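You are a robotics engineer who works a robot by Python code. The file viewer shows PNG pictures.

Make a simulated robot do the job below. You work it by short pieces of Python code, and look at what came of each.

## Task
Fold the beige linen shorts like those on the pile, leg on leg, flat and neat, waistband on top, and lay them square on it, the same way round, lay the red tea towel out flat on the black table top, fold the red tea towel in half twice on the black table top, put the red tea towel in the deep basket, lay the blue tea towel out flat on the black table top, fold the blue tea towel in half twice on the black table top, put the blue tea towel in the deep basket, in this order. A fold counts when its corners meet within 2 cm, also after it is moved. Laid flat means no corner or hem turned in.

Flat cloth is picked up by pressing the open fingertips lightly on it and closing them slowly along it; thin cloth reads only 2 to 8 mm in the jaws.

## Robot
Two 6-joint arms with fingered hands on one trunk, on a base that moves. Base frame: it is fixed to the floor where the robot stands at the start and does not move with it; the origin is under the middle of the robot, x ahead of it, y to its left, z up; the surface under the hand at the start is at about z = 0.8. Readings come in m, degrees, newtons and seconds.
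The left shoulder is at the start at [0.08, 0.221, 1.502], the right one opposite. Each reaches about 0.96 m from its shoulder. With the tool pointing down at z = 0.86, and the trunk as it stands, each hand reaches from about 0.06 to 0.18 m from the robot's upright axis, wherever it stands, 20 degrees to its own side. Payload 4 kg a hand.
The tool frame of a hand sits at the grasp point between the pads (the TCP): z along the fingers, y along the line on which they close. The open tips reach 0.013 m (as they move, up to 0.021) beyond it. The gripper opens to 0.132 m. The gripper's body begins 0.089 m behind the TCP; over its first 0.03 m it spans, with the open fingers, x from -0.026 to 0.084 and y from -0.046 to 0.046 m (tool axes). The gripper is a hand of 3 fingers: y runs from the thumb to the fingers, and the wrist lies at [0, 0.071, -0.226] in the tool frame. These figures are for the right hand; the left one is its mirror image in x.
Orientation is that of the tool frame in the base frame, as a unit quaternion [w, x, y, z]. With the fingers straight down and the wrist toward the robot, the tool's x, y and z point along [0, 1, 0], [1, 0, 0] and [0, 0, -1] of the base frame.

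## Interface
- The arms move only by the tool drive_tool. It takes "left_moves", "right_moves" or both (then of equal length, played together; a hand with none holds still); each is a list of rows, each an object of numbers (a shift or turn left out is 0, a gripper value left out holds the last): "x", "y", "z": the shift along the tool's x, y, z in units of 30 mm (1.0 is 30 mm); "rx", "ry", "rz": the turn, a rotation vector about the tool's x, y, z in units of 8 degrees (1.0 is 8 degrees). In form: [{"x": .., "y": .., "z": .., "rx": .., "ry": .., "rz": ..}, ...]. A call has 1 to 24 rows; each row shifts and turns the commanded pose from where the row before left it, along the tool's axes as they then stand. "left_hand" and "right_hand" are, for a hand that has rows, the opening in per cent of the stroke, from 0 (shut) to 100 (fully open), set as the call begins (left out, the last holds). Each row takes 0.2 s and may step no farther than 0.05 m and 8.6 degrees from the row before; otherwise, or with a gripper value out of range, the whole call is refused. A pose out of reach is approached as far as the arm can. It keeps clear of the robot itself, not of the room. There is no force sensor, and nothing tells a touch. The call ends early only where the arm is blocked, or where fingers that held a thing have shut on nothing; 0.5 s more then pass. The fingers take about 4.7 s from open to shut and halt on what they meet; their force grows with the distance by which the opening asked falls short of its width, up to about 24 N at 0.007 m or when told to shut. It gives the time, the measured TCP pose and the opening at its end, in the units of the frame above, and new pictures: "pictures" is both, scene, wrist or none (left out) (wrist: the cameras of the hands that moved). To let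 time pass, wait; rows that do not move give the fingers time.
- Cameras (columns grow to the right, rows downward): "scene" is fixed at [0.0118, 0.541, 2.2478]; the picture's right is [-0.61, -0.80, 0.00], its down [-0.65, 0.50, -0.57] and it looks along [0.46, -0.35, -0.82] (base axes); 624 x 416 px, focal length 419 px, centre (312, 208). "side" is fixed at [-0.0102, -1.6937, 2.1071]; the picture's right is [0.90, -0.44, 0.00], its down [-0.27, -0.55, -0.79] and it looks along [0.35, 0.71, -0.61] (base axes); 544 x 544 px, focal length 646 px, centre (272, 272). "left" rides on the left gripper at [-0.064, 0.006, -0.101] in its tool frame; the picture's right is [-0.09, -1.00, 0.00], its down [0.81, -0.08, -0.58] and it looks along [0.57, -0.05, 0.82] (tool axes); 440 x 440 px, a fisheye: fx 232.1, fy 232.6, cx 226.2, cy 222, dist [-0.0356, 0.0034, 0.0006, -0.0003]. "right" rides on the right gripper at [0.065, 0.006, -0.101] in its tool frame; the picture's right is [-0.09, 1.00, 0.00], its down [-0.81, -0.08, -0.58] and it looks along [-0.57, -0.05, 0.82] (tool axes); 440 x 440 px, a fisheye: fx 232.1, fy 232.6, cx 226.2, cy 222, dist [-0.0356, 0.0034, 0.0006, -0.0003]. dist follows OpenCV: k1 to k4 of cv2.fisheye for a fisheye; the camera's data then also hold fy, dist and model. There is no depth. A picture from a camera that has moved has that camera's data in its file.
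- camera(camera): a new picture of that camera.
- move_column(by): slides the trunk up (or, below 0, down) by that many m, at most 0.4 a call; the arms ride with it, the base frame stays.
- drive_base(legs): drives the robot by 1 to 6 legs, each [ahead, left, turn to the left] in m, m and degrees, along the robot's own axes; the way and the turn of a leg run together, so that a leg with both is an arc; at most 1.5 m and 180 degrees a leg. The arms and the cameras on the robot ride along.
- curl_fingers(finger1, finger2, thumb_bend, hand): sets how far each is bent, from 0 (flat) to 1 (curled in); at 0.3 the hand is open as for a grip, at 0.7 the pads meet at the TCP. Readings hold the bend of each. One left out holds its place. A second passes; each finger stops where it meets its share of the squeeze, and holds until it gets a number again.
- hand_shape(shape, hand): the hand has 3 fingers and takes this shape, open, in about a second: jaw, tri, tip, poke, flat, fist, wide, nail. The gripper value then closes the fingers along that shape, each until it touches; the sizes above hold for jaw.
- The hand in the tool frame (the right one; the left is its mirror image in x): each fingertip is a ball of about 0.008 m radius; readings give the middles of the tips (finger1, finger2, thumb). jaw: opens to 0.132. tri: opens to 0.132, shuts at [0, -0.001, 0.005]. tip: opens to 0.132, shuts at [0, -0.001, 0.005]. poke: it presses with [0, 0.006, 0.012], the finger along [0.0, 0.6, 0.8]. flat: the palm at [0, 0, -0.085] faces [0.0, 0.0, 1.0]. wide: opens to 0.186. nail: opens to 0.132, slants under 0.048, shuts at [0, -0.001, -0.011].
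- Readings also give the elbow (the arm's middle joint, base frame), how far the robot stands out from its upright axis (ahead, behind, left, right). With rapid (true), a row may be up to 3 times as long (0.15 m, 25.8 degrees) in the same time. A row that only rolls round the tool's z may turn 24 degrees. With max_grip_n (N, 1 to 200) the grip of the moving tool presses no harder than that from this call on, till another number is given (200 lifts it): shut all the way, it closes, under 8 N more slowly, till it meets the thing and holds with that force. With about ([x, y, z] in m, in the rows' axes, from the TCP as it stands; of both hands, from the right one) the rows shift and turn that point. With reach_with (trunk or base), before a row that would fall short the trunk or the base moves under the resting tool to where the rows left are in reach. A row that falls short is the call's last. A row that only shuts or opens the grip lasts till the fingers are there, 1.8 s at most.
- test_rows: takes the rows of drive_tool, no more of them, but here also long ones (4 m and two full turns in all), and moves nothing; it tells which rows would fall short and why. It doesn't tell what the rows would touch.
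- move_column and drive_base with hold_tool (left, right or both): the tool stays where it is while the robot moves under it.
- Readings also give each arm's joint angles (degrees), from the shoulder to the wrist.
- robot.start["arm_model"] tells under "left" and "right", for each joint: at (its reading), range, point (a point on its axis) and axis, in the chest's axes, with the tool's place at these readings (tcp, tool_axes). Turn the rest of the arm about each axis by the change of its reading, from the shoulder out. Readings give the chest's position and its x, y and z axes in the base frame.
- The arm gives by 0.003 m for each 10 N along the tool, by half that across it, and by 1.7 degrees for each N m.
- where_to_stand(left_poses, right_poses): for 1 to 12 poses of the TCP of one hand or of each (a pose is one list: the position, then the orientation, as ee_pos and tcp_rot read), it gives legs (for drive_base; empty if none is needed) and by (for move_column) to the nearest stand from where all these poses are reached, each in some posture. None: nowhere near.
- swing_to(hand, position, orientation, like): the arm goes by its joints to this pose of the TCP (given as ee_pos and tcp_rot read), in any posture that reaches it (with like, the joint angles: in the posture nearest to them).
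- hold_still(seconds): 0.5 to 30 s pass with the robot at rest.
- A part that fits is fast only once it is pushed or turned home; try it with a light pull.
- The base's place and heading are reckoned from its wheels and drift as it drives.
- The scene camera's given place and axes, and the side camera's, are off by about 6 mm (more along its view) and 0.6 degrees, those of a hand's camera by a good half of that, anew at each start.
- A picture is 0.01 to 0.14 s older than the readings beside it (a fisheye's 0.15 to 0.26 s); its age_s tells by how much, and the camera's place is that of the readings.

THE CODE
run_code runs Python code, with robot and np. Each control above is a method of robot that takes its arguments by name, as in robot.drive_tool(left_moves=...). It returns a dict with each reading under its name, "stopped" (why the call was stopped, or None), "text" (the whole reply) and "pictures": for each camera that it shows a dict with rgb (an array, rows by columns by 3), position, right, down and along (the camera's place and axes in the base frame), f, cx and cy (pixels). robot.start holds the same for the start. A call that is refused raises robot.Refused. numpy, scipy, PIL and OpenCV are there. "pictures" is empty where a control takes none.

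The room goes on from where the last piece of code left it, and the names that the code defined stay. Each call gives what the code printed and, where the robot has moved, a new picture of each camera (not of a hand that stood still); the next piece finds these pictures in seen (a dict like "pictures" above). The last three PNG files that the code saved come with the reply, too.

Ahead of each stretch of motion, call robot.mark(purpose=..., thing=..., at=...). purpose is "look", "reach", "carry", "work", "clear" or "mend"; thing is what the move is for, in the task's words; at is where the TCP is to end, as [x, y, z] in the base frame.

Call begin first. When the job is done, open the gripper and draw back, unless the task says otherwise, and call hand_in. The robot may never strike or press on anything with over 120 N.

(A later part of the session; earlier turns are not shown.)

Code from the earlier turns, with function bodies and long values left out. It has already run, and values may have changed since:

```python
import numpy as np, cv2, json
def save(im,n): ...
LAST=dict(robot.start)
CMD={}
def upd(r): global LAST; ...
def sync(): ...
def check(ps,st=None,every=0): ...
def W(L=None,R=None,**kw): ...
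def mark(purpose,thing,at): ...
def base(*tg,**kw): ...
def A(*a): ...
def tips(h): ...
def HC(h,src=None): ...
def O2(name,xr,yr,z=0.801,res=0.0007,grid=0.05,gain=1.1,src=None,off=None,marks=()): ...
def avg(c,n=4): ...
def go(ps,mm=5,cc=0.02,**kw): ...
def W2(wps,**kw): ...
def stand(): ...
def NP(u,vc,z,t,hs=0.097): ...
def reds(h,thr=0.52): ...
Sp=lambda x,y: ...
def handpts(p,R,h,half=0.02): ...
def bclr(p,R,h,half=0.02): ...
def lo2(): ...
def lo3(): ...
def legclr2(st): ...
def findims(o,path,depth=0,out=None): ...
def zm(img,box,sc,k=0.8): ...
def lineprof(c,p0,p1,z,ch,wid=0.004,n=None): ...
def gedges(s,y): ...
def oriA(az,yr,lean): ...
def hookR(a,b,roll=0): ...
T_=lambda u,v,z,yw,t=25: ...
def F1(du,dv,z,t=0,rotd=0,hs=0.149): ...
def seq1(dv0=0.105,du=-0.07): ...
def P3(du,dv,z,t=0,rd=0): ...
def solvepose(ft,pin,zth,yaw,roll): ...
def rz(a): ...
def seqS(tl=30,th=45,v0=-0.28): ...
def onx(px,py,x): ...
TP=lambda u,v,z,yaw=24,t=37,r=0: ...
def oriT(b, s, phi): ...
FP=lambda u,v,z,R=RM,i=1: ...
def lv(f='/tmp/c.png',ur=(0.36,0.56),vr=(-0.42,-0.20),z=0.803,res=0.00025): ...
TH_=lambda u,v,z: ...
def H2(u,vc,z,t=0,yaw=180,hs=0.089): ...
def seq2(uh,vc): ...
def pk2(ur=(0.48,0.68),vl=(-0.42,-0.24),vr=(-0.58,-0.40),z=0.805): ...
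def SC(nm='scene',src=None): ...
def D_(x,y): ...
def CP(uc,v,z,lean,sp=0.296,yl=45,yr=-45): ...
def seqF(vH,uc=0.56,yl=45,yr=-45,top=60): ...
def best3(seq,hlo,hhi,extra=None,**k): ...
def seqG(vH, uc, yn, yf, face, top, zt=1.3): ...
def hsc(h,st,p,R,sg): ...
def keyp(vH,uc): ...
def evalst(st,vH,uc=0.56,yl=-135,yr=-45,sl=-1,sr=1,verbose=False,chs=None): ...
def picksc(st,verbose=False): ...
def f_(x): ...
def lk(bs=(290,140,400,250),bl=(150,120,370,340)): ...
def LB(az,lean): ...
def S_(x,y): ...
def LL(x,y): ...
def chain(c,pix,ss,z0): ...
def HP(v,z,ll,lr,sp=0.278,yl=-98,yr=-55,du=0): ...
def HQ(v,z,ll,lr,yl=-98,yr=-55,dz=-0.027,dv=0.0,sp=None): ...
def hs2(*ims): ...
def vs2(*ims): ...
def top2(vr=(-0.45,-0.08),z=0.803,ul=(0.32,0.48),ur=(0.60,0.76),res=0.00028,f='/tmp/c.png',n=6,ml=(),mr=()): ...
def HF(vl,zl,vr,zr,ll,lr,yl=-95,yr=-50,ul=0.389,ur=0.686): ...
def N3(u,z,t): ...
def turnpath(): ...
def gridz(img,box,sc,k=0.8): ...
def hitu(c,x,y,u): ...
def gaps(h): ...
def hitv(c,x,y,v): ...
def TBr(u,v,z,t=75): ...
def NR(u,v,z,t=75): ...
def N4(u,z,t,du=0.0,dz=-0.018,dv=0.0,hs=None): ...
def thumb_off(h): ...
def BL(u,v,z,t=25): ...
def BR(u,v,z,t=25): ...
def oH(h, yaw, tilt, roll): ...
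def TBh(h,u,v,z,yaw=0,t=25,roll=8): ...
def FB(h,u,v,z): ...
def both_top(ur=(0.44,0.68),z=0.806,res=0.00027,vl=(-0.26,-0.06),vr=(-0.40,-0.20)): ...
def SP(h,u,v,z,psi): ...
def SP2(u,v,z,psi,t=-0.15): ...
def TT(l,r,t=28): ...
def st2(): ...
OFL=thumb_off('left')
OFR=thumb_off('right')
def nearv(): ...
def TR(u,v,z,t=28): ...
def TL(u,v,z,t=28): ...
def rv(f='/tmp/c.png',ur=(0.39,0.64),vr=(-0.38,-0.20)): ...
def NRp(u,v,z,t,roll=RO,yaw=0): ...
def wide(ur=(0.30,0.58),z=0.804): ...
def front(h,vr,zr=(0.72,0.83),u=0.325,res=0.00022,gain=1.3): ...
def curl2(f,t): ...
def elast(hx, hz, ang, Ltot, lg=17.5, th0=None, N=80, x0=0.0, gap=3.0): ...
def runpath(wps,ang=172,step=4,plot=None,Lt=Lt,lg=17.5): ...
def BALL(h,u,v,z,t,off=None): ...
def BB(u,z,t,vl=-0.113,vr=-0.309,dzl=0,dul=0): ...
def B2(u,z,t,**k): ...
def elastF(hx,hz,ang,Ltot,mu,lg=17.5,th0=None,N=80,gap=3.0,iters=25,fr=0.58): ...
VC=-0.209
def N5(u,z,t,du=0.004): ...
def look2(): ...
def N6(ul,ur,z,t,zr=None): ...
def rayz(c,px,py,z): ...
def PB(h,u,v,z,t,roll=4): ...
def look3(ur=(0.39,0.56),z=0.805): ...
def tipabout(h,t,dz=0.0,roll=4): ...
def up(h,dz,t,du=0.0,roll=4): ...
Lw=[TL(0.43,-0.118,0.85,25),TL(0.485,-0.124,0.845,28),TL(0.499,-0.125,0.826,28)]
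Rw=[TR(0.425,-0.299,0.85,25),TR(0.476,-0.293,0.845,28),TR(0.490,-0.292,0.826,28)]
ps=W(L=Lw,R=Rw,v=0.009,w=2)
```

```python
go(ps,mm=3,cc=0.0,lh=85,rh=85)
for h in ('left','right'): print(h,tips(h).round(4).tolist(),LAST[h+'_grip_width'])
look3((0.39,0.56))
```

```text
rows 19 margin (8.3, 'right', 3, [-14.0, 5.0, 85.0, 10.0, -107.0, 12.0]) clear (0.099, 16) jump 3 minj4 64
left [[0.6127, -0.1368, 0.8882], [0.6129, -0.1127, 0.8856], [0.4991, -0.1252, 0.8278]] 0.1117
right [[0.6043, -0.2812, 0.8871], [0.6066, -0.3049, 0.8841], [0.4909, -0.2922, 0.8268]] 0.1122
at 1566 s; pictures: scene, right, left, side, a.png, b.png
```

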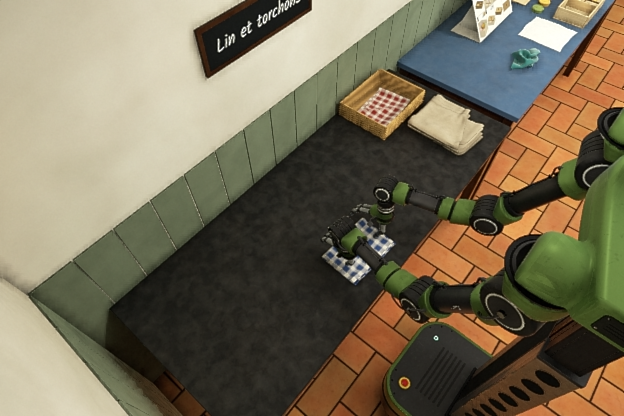

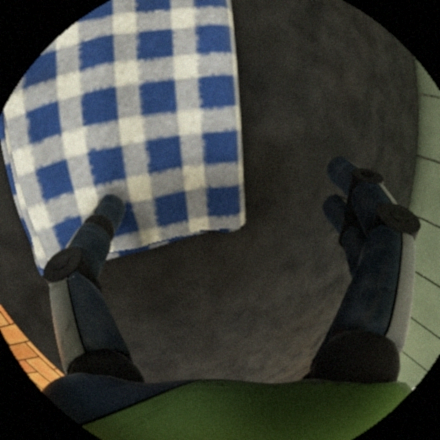

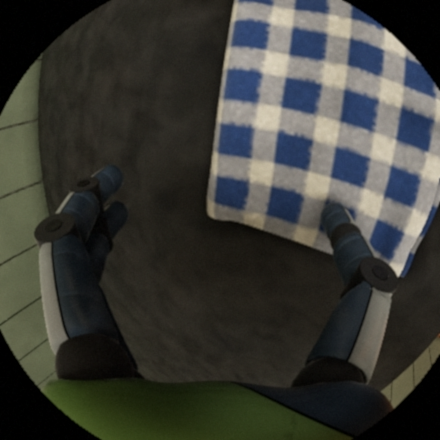

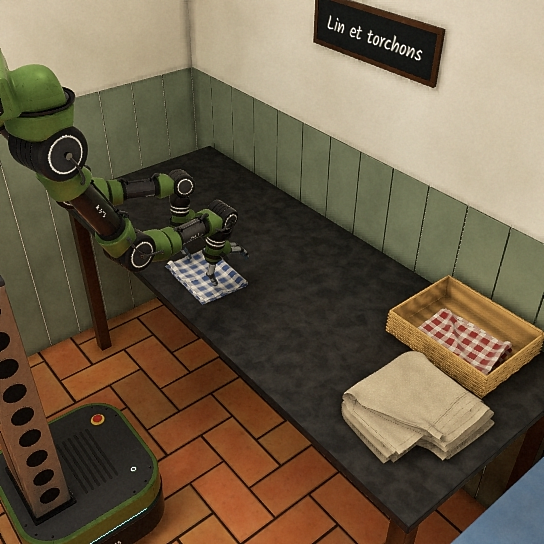

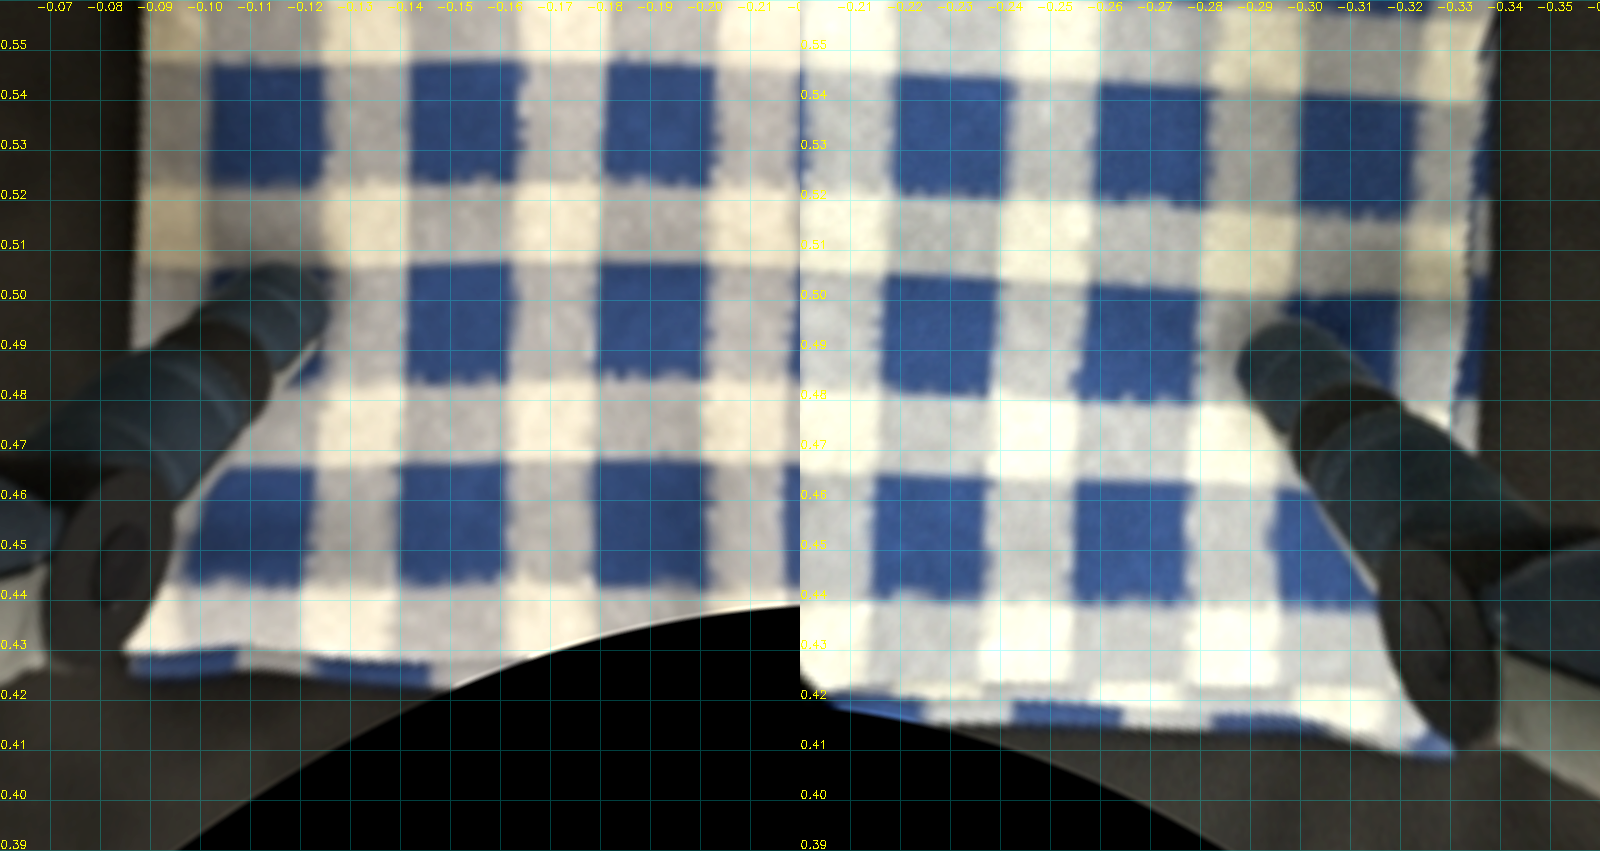

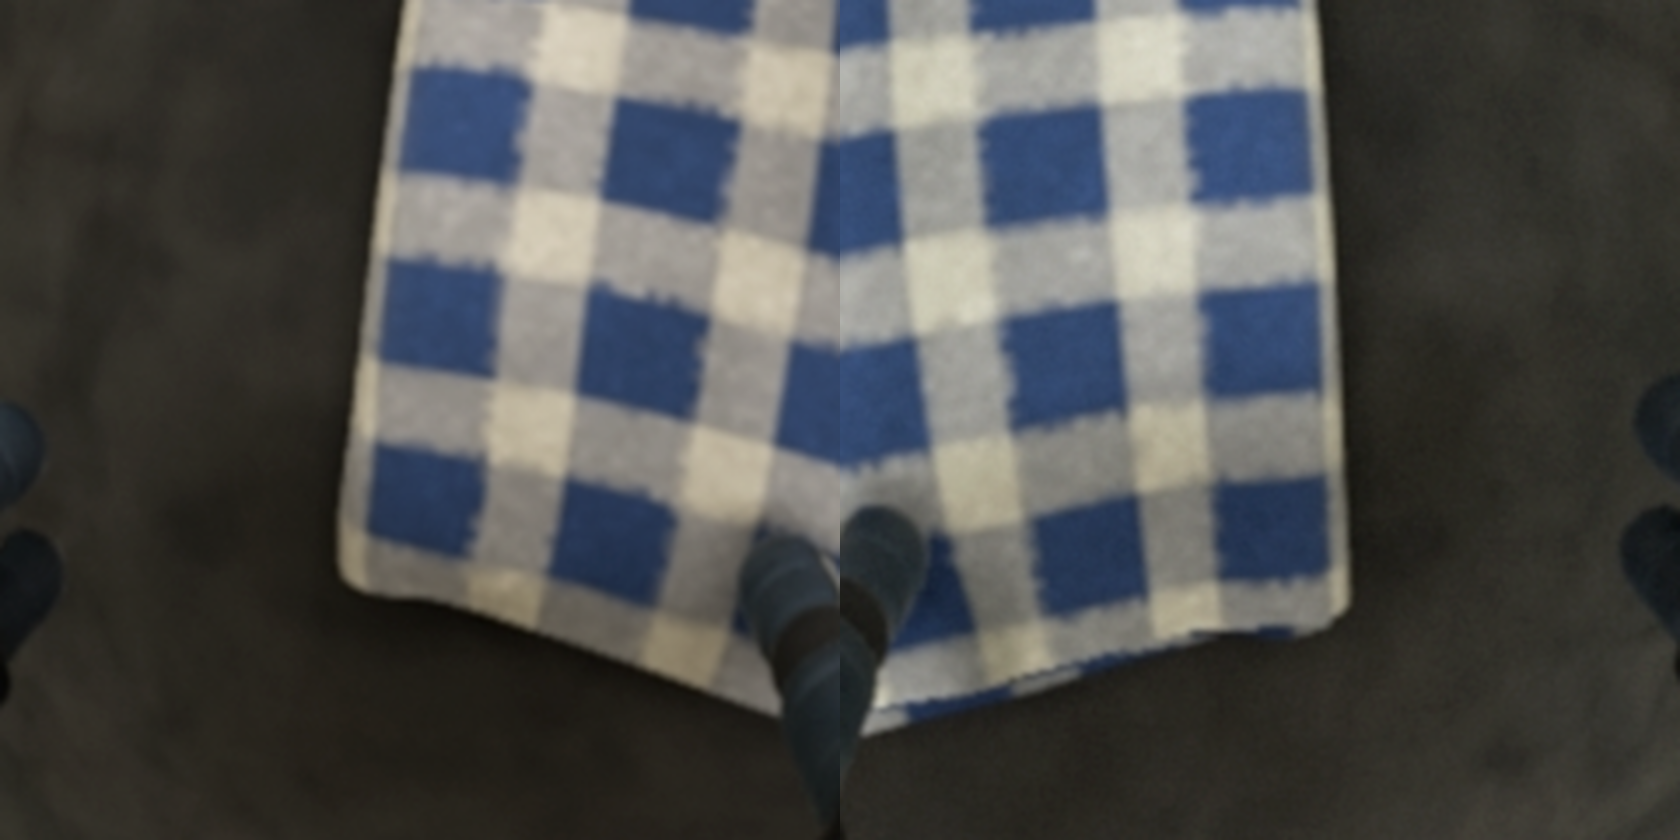

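```python
mark('carry','blue tea towel',A(0.41,VC,0.84))
ps=W(L=[TL(0.499,-0.125,0.810,28)],R=[TR(0.490,-0.292,0.8108,28)],v=0.005,w=2)
go(ps,mm=3,cc=0.0); st2()
ps=W(L=[TL(0.370,-0.125,0.810,31)],R=[TR(0.371,-0.292,0.8108,31)],v=0.009,w=2)
go(ps,mm=3,cc=0.0); st2()
for c in ('left','right','side','scene'): avg(c,6)
wide((0.26,0.52))
save(np.hstack([zm(seen['side']['rgb'],(130,230,260,350),6,0.9),zm(seen['scene']['rgb'],(320,210,440,330),6,0.9)]),'/tmp/c.png')
```

```text
rows 5 margin (20.4, 'right', 0, [-12.0, 18.0, 66.0, 9.0, -95.0, 8.0]) clear (0.099, 0) jump 1 minj4 60
left thumb [0.4983, -0.1249, 0.8129] cmd-meas [1.0, 0.1, -1.8] w 0.1117
right thumb [0.4903, -0.2922, 0.8126] cmd-meas [0.4, 0.7, -0.7] w 0.112
rows 17 margin (20.3, 'right', 10, [-15.0, 4.0, 83.0, 9.0, -95.0, 10.0]) clear (0.099, 16) jump 3 minj4 62
left thumb [0.3688, -0.1252, 0.8128] cmd-meas [1.3, 0.3, -1.4] w 0.1122
right thumb [0.3708, -0.2908, 0.8132] cmd-meas [-0.1, 0.1, -0.8] w 0.1122
at 1573 s; pictures: scene, right, left, side, a.png, c.png
```

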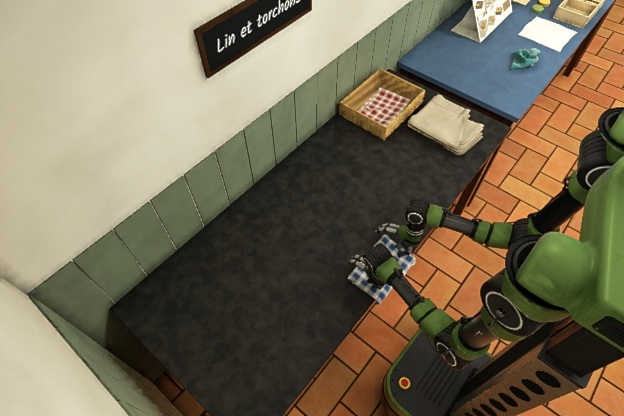

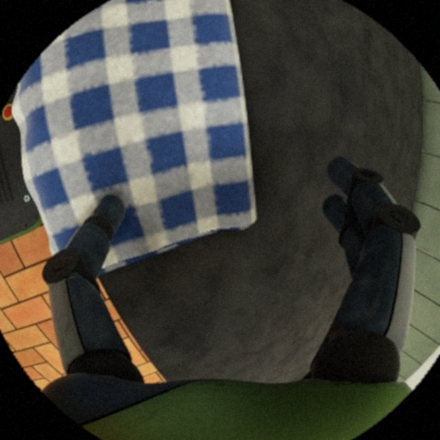

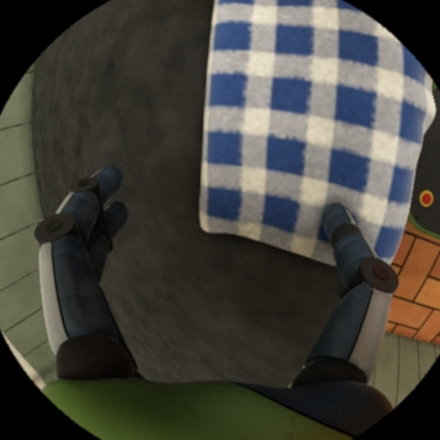

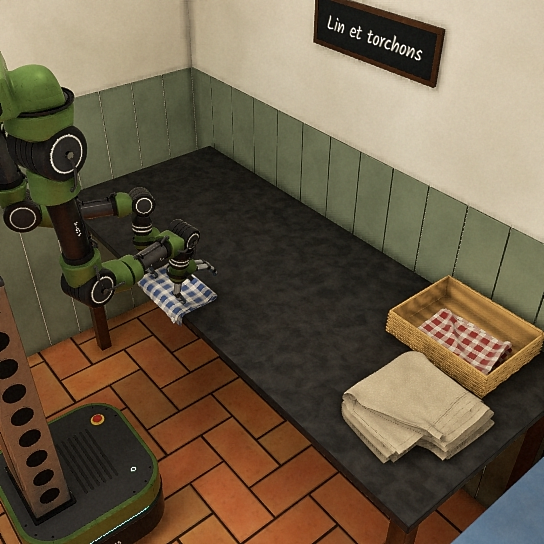

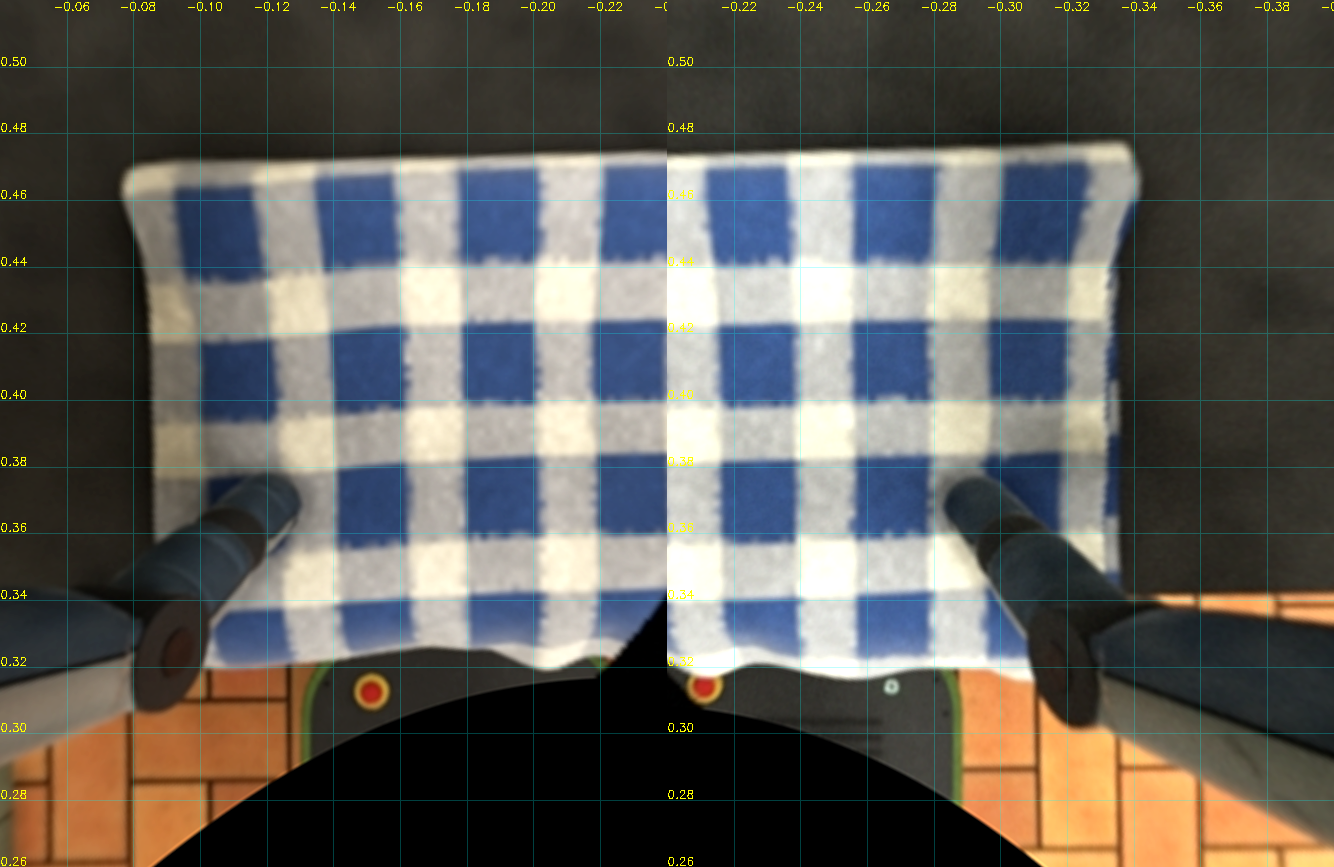

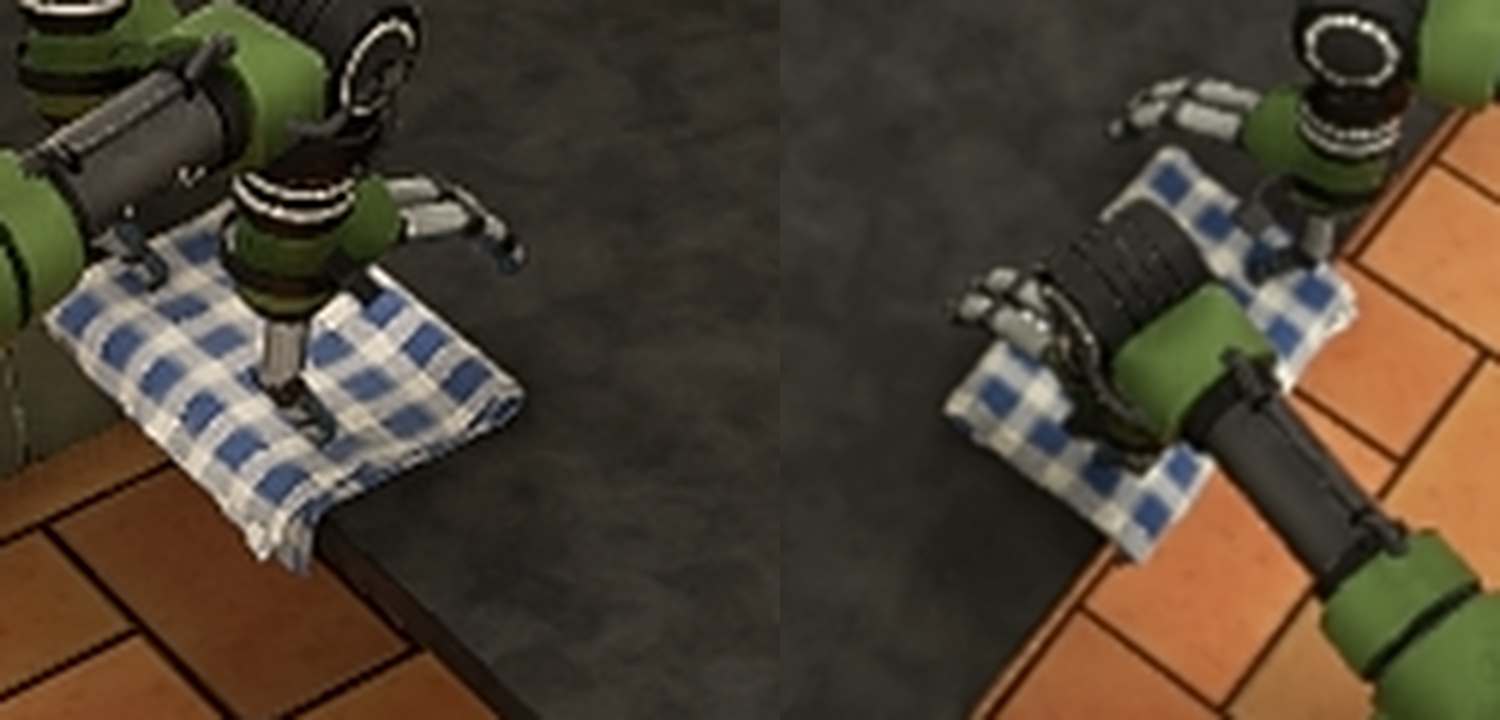

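```python
ps=W(L=[TL(0.3595,-0.125,0.810,31),TL(0.3595,-0.125,0.820,31)],R=[TR(0.3595,-0.292,0.8108,31),TR(0.3595,-0.292,0.8205,31)],v=0.005,w=2)
go(ps,mm=3,cc=0.0); st2()
for c in ('left','right','side','scene'): avg(c,6)
wide((0.26,0.52))
save(np.hstack([zm(seen['side']['rgb'],(130,230,260,350),6,0.9),zm(seen['scene']['rgb'],(320,210,440,330),6,0.9)]),'/tmp/c.png')
```

```text
rows 6 margin (19.1, 'right', 5, [-17.0, -5.0, 94.0, 9.0, -96.0, 13.0]) clear (0.099, 5) jump 1 minj4 91
left thumb [0.3584, -0.1254, 0.8217] cmd-meas [1.2, 0.5, -0.4] w 0.111
right thumb [0.3591, -0.2914, 0.8219] cmd-meas [0.7, 0.1, -0.2] w 0.1123
at 1576 s; pictures: scene, right, left, side, a.png, c.png
```

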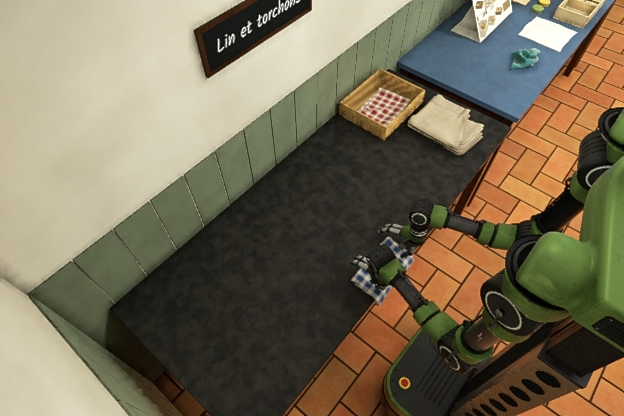

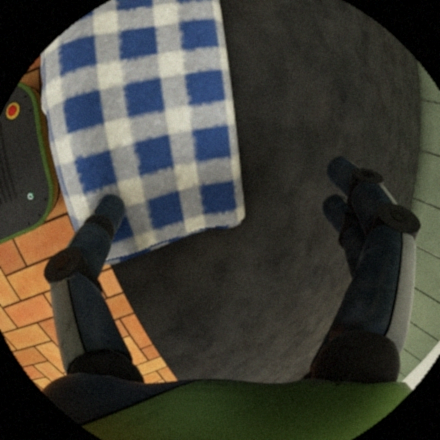

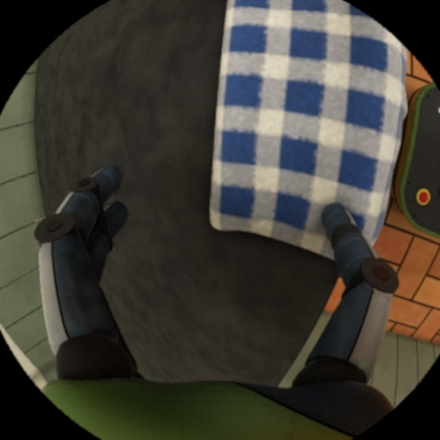

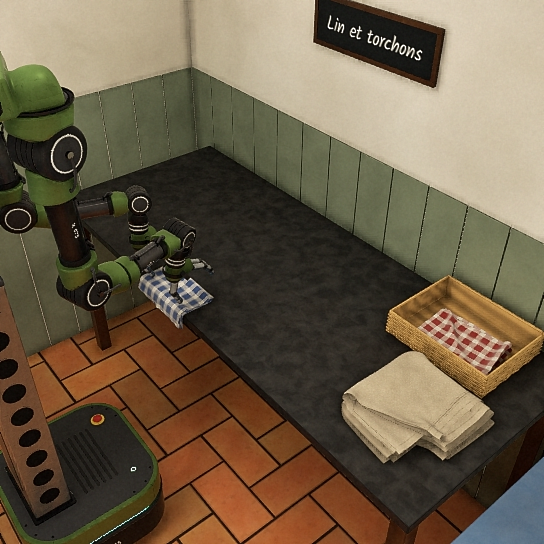

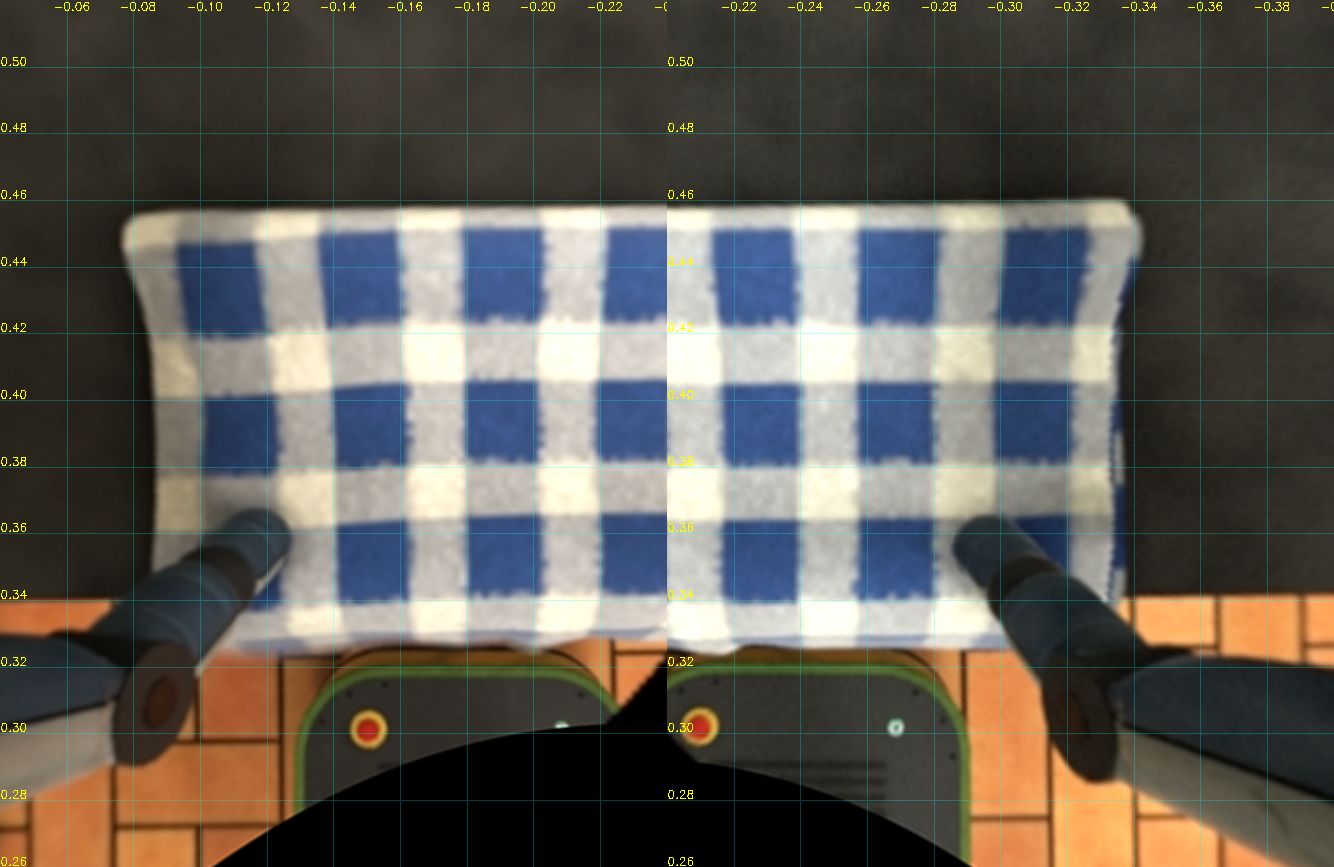

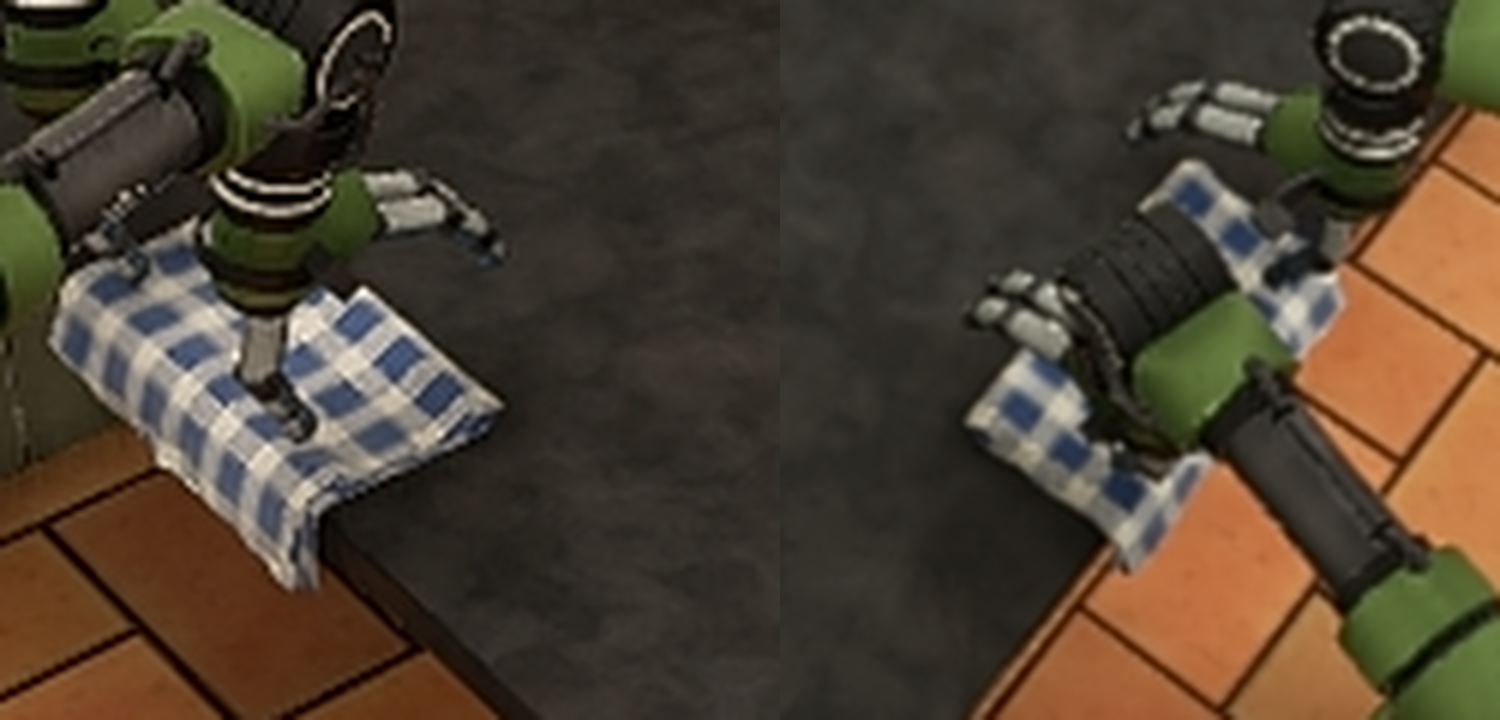

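```python
def bandu(h,v0,v1,ur=(0.385,0.44)):
    im=O2(h,ur,(v0,v1),z=0.804,res=0.0002,grid=1.0,gain=1.0).astype(float)
    pr=(im[...,2]-im[...,0])[:,10:-10].mean(1); us=ur[1]-np.arange(len(pr))*0.0002
    m=(pr.max()+pr.min())/2; idx=np.where(np.diff((pr>m).astype(int))!=0)[0]
    return us[idx].round(4).tolist()
print(bandu('left',-0.158,-0.143),bandu('right',-0.276,-0.26))
upd(robot.hold_still(seconds=1.0))
for c in ('left','right'): avg(c,5)
print(bandu('left',-0.158,-0.143),bandu('right',-0.276,-0.26))
```

```text
[0.423, 0.4042] [0.4234, 0.4054]
[0.423, 0.4042] [0.4234, 0.4054]
at 1577 s; pictures: scene, side
```

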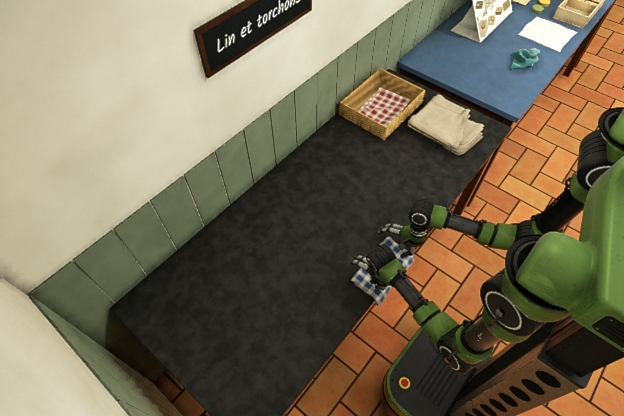

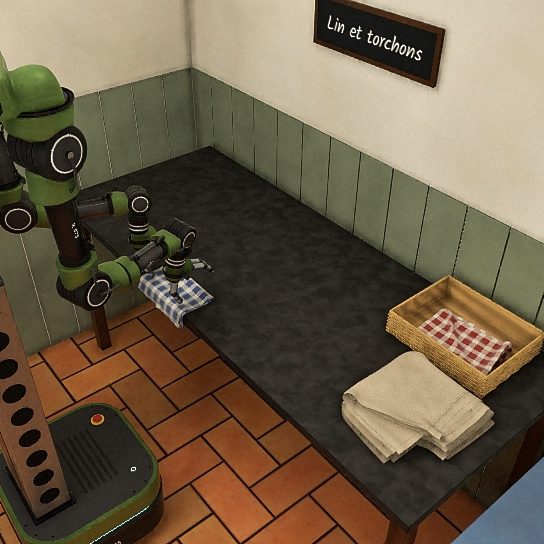

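```python
VC=-0.211; H3=0.098
mark('reach','blue tea towel',A(0.245,VC,0.765))
ps=W(L=[TL(0.352,-0.120,0.845,35)],R=[TR(0.352,-0.298,0.845,35)],v=0.010,w=3)
go(ps,mm=3,cc=0.0,lh=100,rh=100)
base((-0.219,-0.211,0.0))
upd(robot.move_column(by=1.453-stand()[3])); sync(); print(stand())
print([CMD[h][0].round(3) for h in CMD])
ps=W2([N3(0.240,0.795,55),N3(0.245,0.765,75)],v=0.015,w=5)
check(ps,every=3)
```

```text
rows 5 margin (19.0, 'right', 4, [-17.0, -9.0, 102.0, 7.0, -96.0, 13.0]) clear (0.1, 0) jump 2 minj4 95
legs [[-0.1597, -0.0041, -0.1]] -> [-0.223, -0.218, -0.4, 1.503]
(-0.22307611498552138, -0.21772099633061764, -0.3999999999999999, 1.4536)
[array([ 0.241, -0.125,  0.838]), array([ 0.242, -0.304,  0.838])]
0 {'left': [-17.0, -11.0, 102.0, 7.0, -93.0, 12.0], 'right': [-19.0, -10.0, 101.0, 7.0, -92.0, 14.0]} 0.113
3 {'left': [-18.0, -17.0, 98.0, 2.0, -69.0, 12.0], 'right': [-22.0, -16.0, 97.0, 2.0, -69.0, 15.0]} 0.125
6 {'left': [-22.0, -19.0, 89.0, -5.0, -44.0, 18.0], 'right': [-26.0, -18.0, 89.0, -7.0, -45.0, 22.0]} 0.126
9 {'left': [-24.0, -18.0, 80.0, -17.0, -28.0, 30.0], 'right': [-28.0, -17.0, 79.0, -20.0, -29.0, 35.0]} 0.126
rows 10 margin (22.4, 'left', 0, [-17.0, -11.0, 102.0, 7.0, -93.0, 12.0]) clear (0.113, 0) jump 8 minj4 79
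at 1581 s; pictures: scene, right, left, side
```

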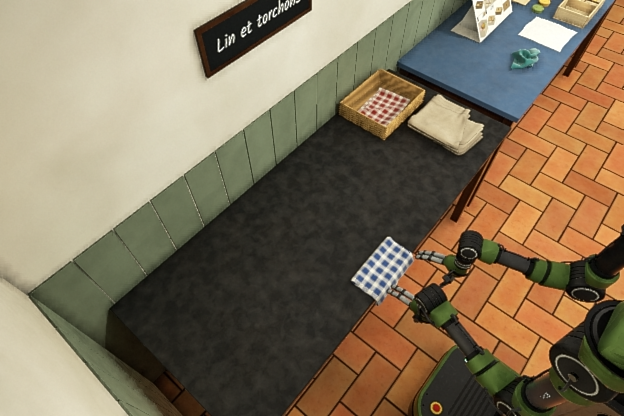

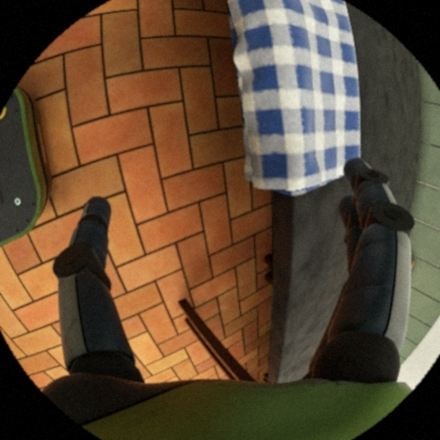

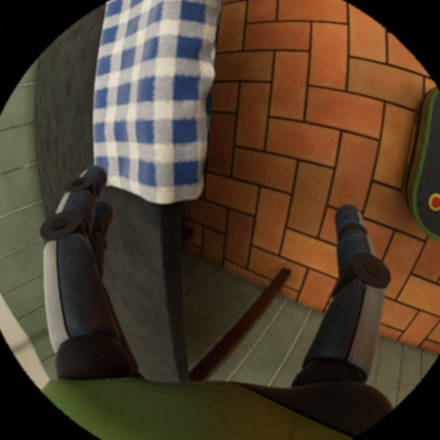

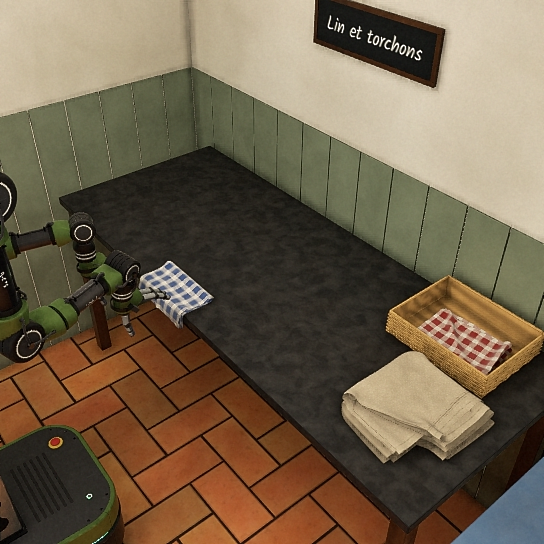

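```python
for c in ('left','right'): avg(c,6)
V1={c:dict(seen[c]) for c in ('left','right')}; CAM1={c:HC(c) for c in ('left','right')}
wide((0.28,0.50),z=0.800)
import shutil; shutil.copy('/tmp/a.png','/tmp/b.png')
go(ps,mm=3,cc=0.0)
for c in ('left','right','side','scene'): avg(c,8)
CAM2={c:HC(c) for c in ('left','right')}
save(hs2(front('left',(-0.21,-0.05),u=0.328),front('right',(-0.37,-0.21),u=0.328)),'/tmp/a.png')
for h in ('left','right'): print(h,tips(h).round(4).tolist(),HC(h)['position'].round(3))
```

```text
rows 10 margin (22.4, 'left', 0, [-17.0, -11.0, 102.0, 7.0, -93.0, 12.0]) clear (0.113, 0) jump 8 minj4 79
left [[0.2667, -0.1258, 0.8343], [0.2705, -0.102, 0.8347], [0.2278, -0.1135, 0.692]] [ 0.141 -0.162  0.798]
right [[0.2669, -0.2964, 0.8346], [0.2705, -0.3202, 0.8336], [0.2282, -0.3085, 0.6915]] [ 0.139 -0.263  0.801]
at 1584 s; pictures: scene, right, left, side, b.png, a.png
```

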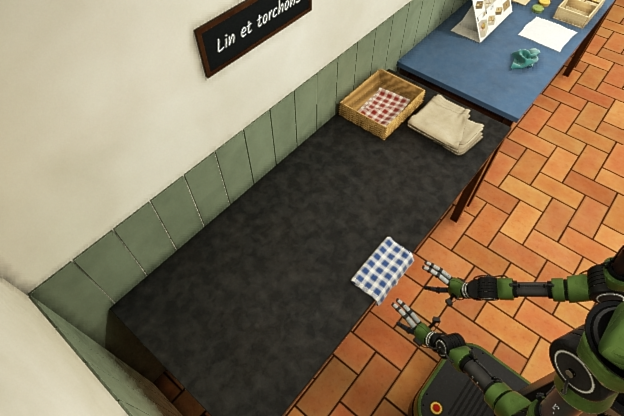

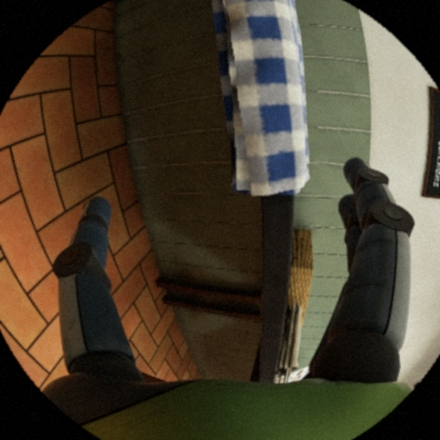

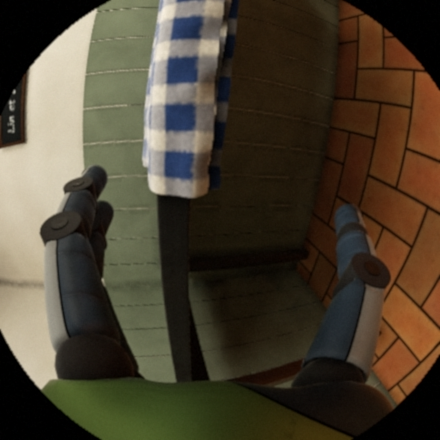

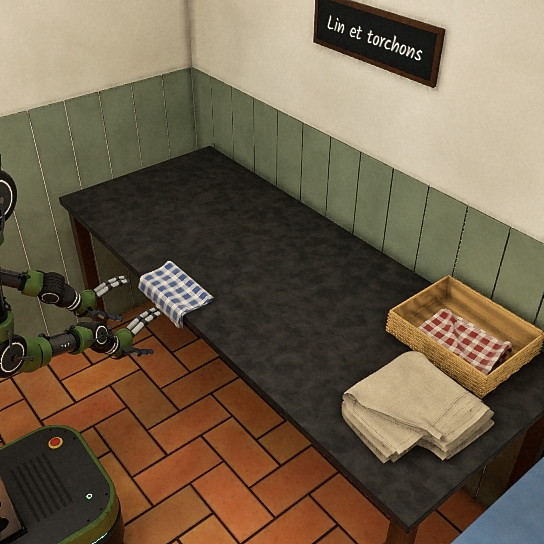

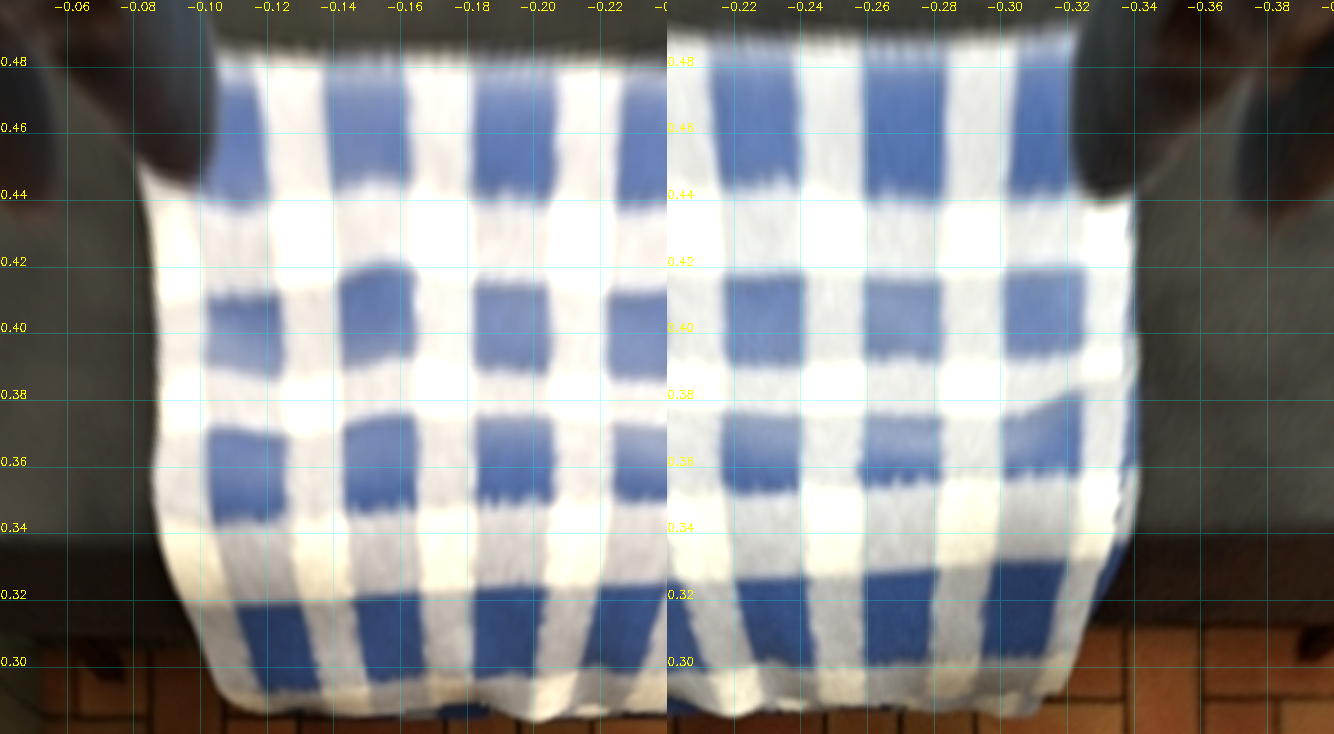

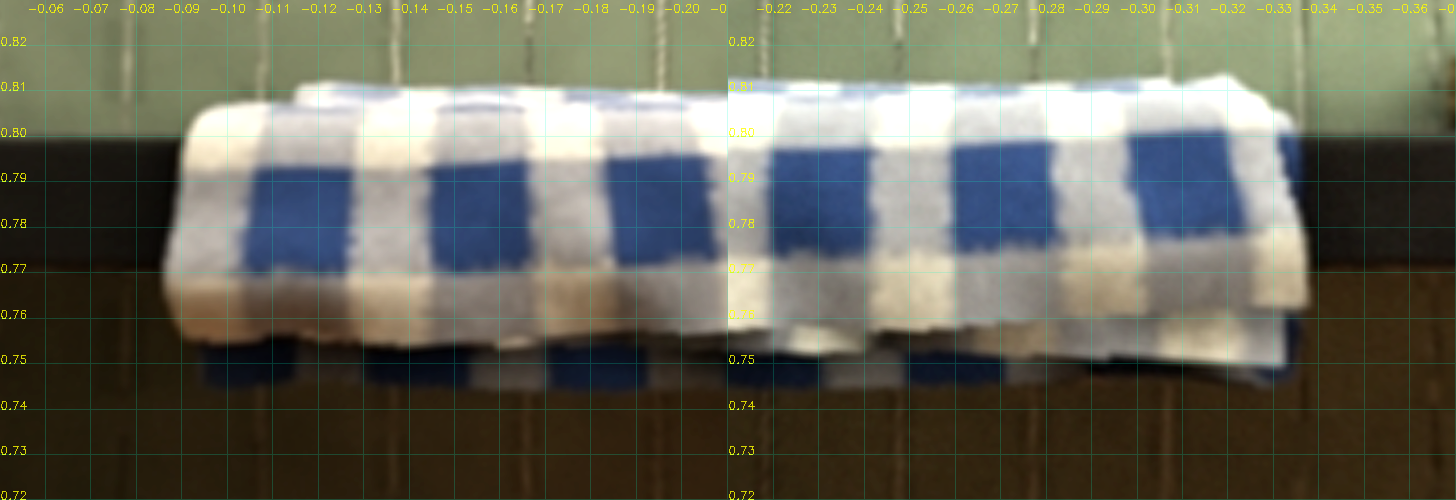

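```python
ims=[]
for u in (0.328,0.340,0.352):
    ims.append(hs2(front('left',(-0.27,-0.15),zr=(0.725,0.785),u=u,res=0.00016,gain=2.6),front('right',(-0.27,-0.15),zr=(0.725,0.785),u=u,res=0.00016,gain=2.6)))
save(np.vstack(ims),'/tmp/a.png')
save(zm(seen['side']['rgb'],(160,295,205,335),20,0.9),'/tmp/c.png')
```

```text
at 1584 s; pictures: a.png, c.png
```

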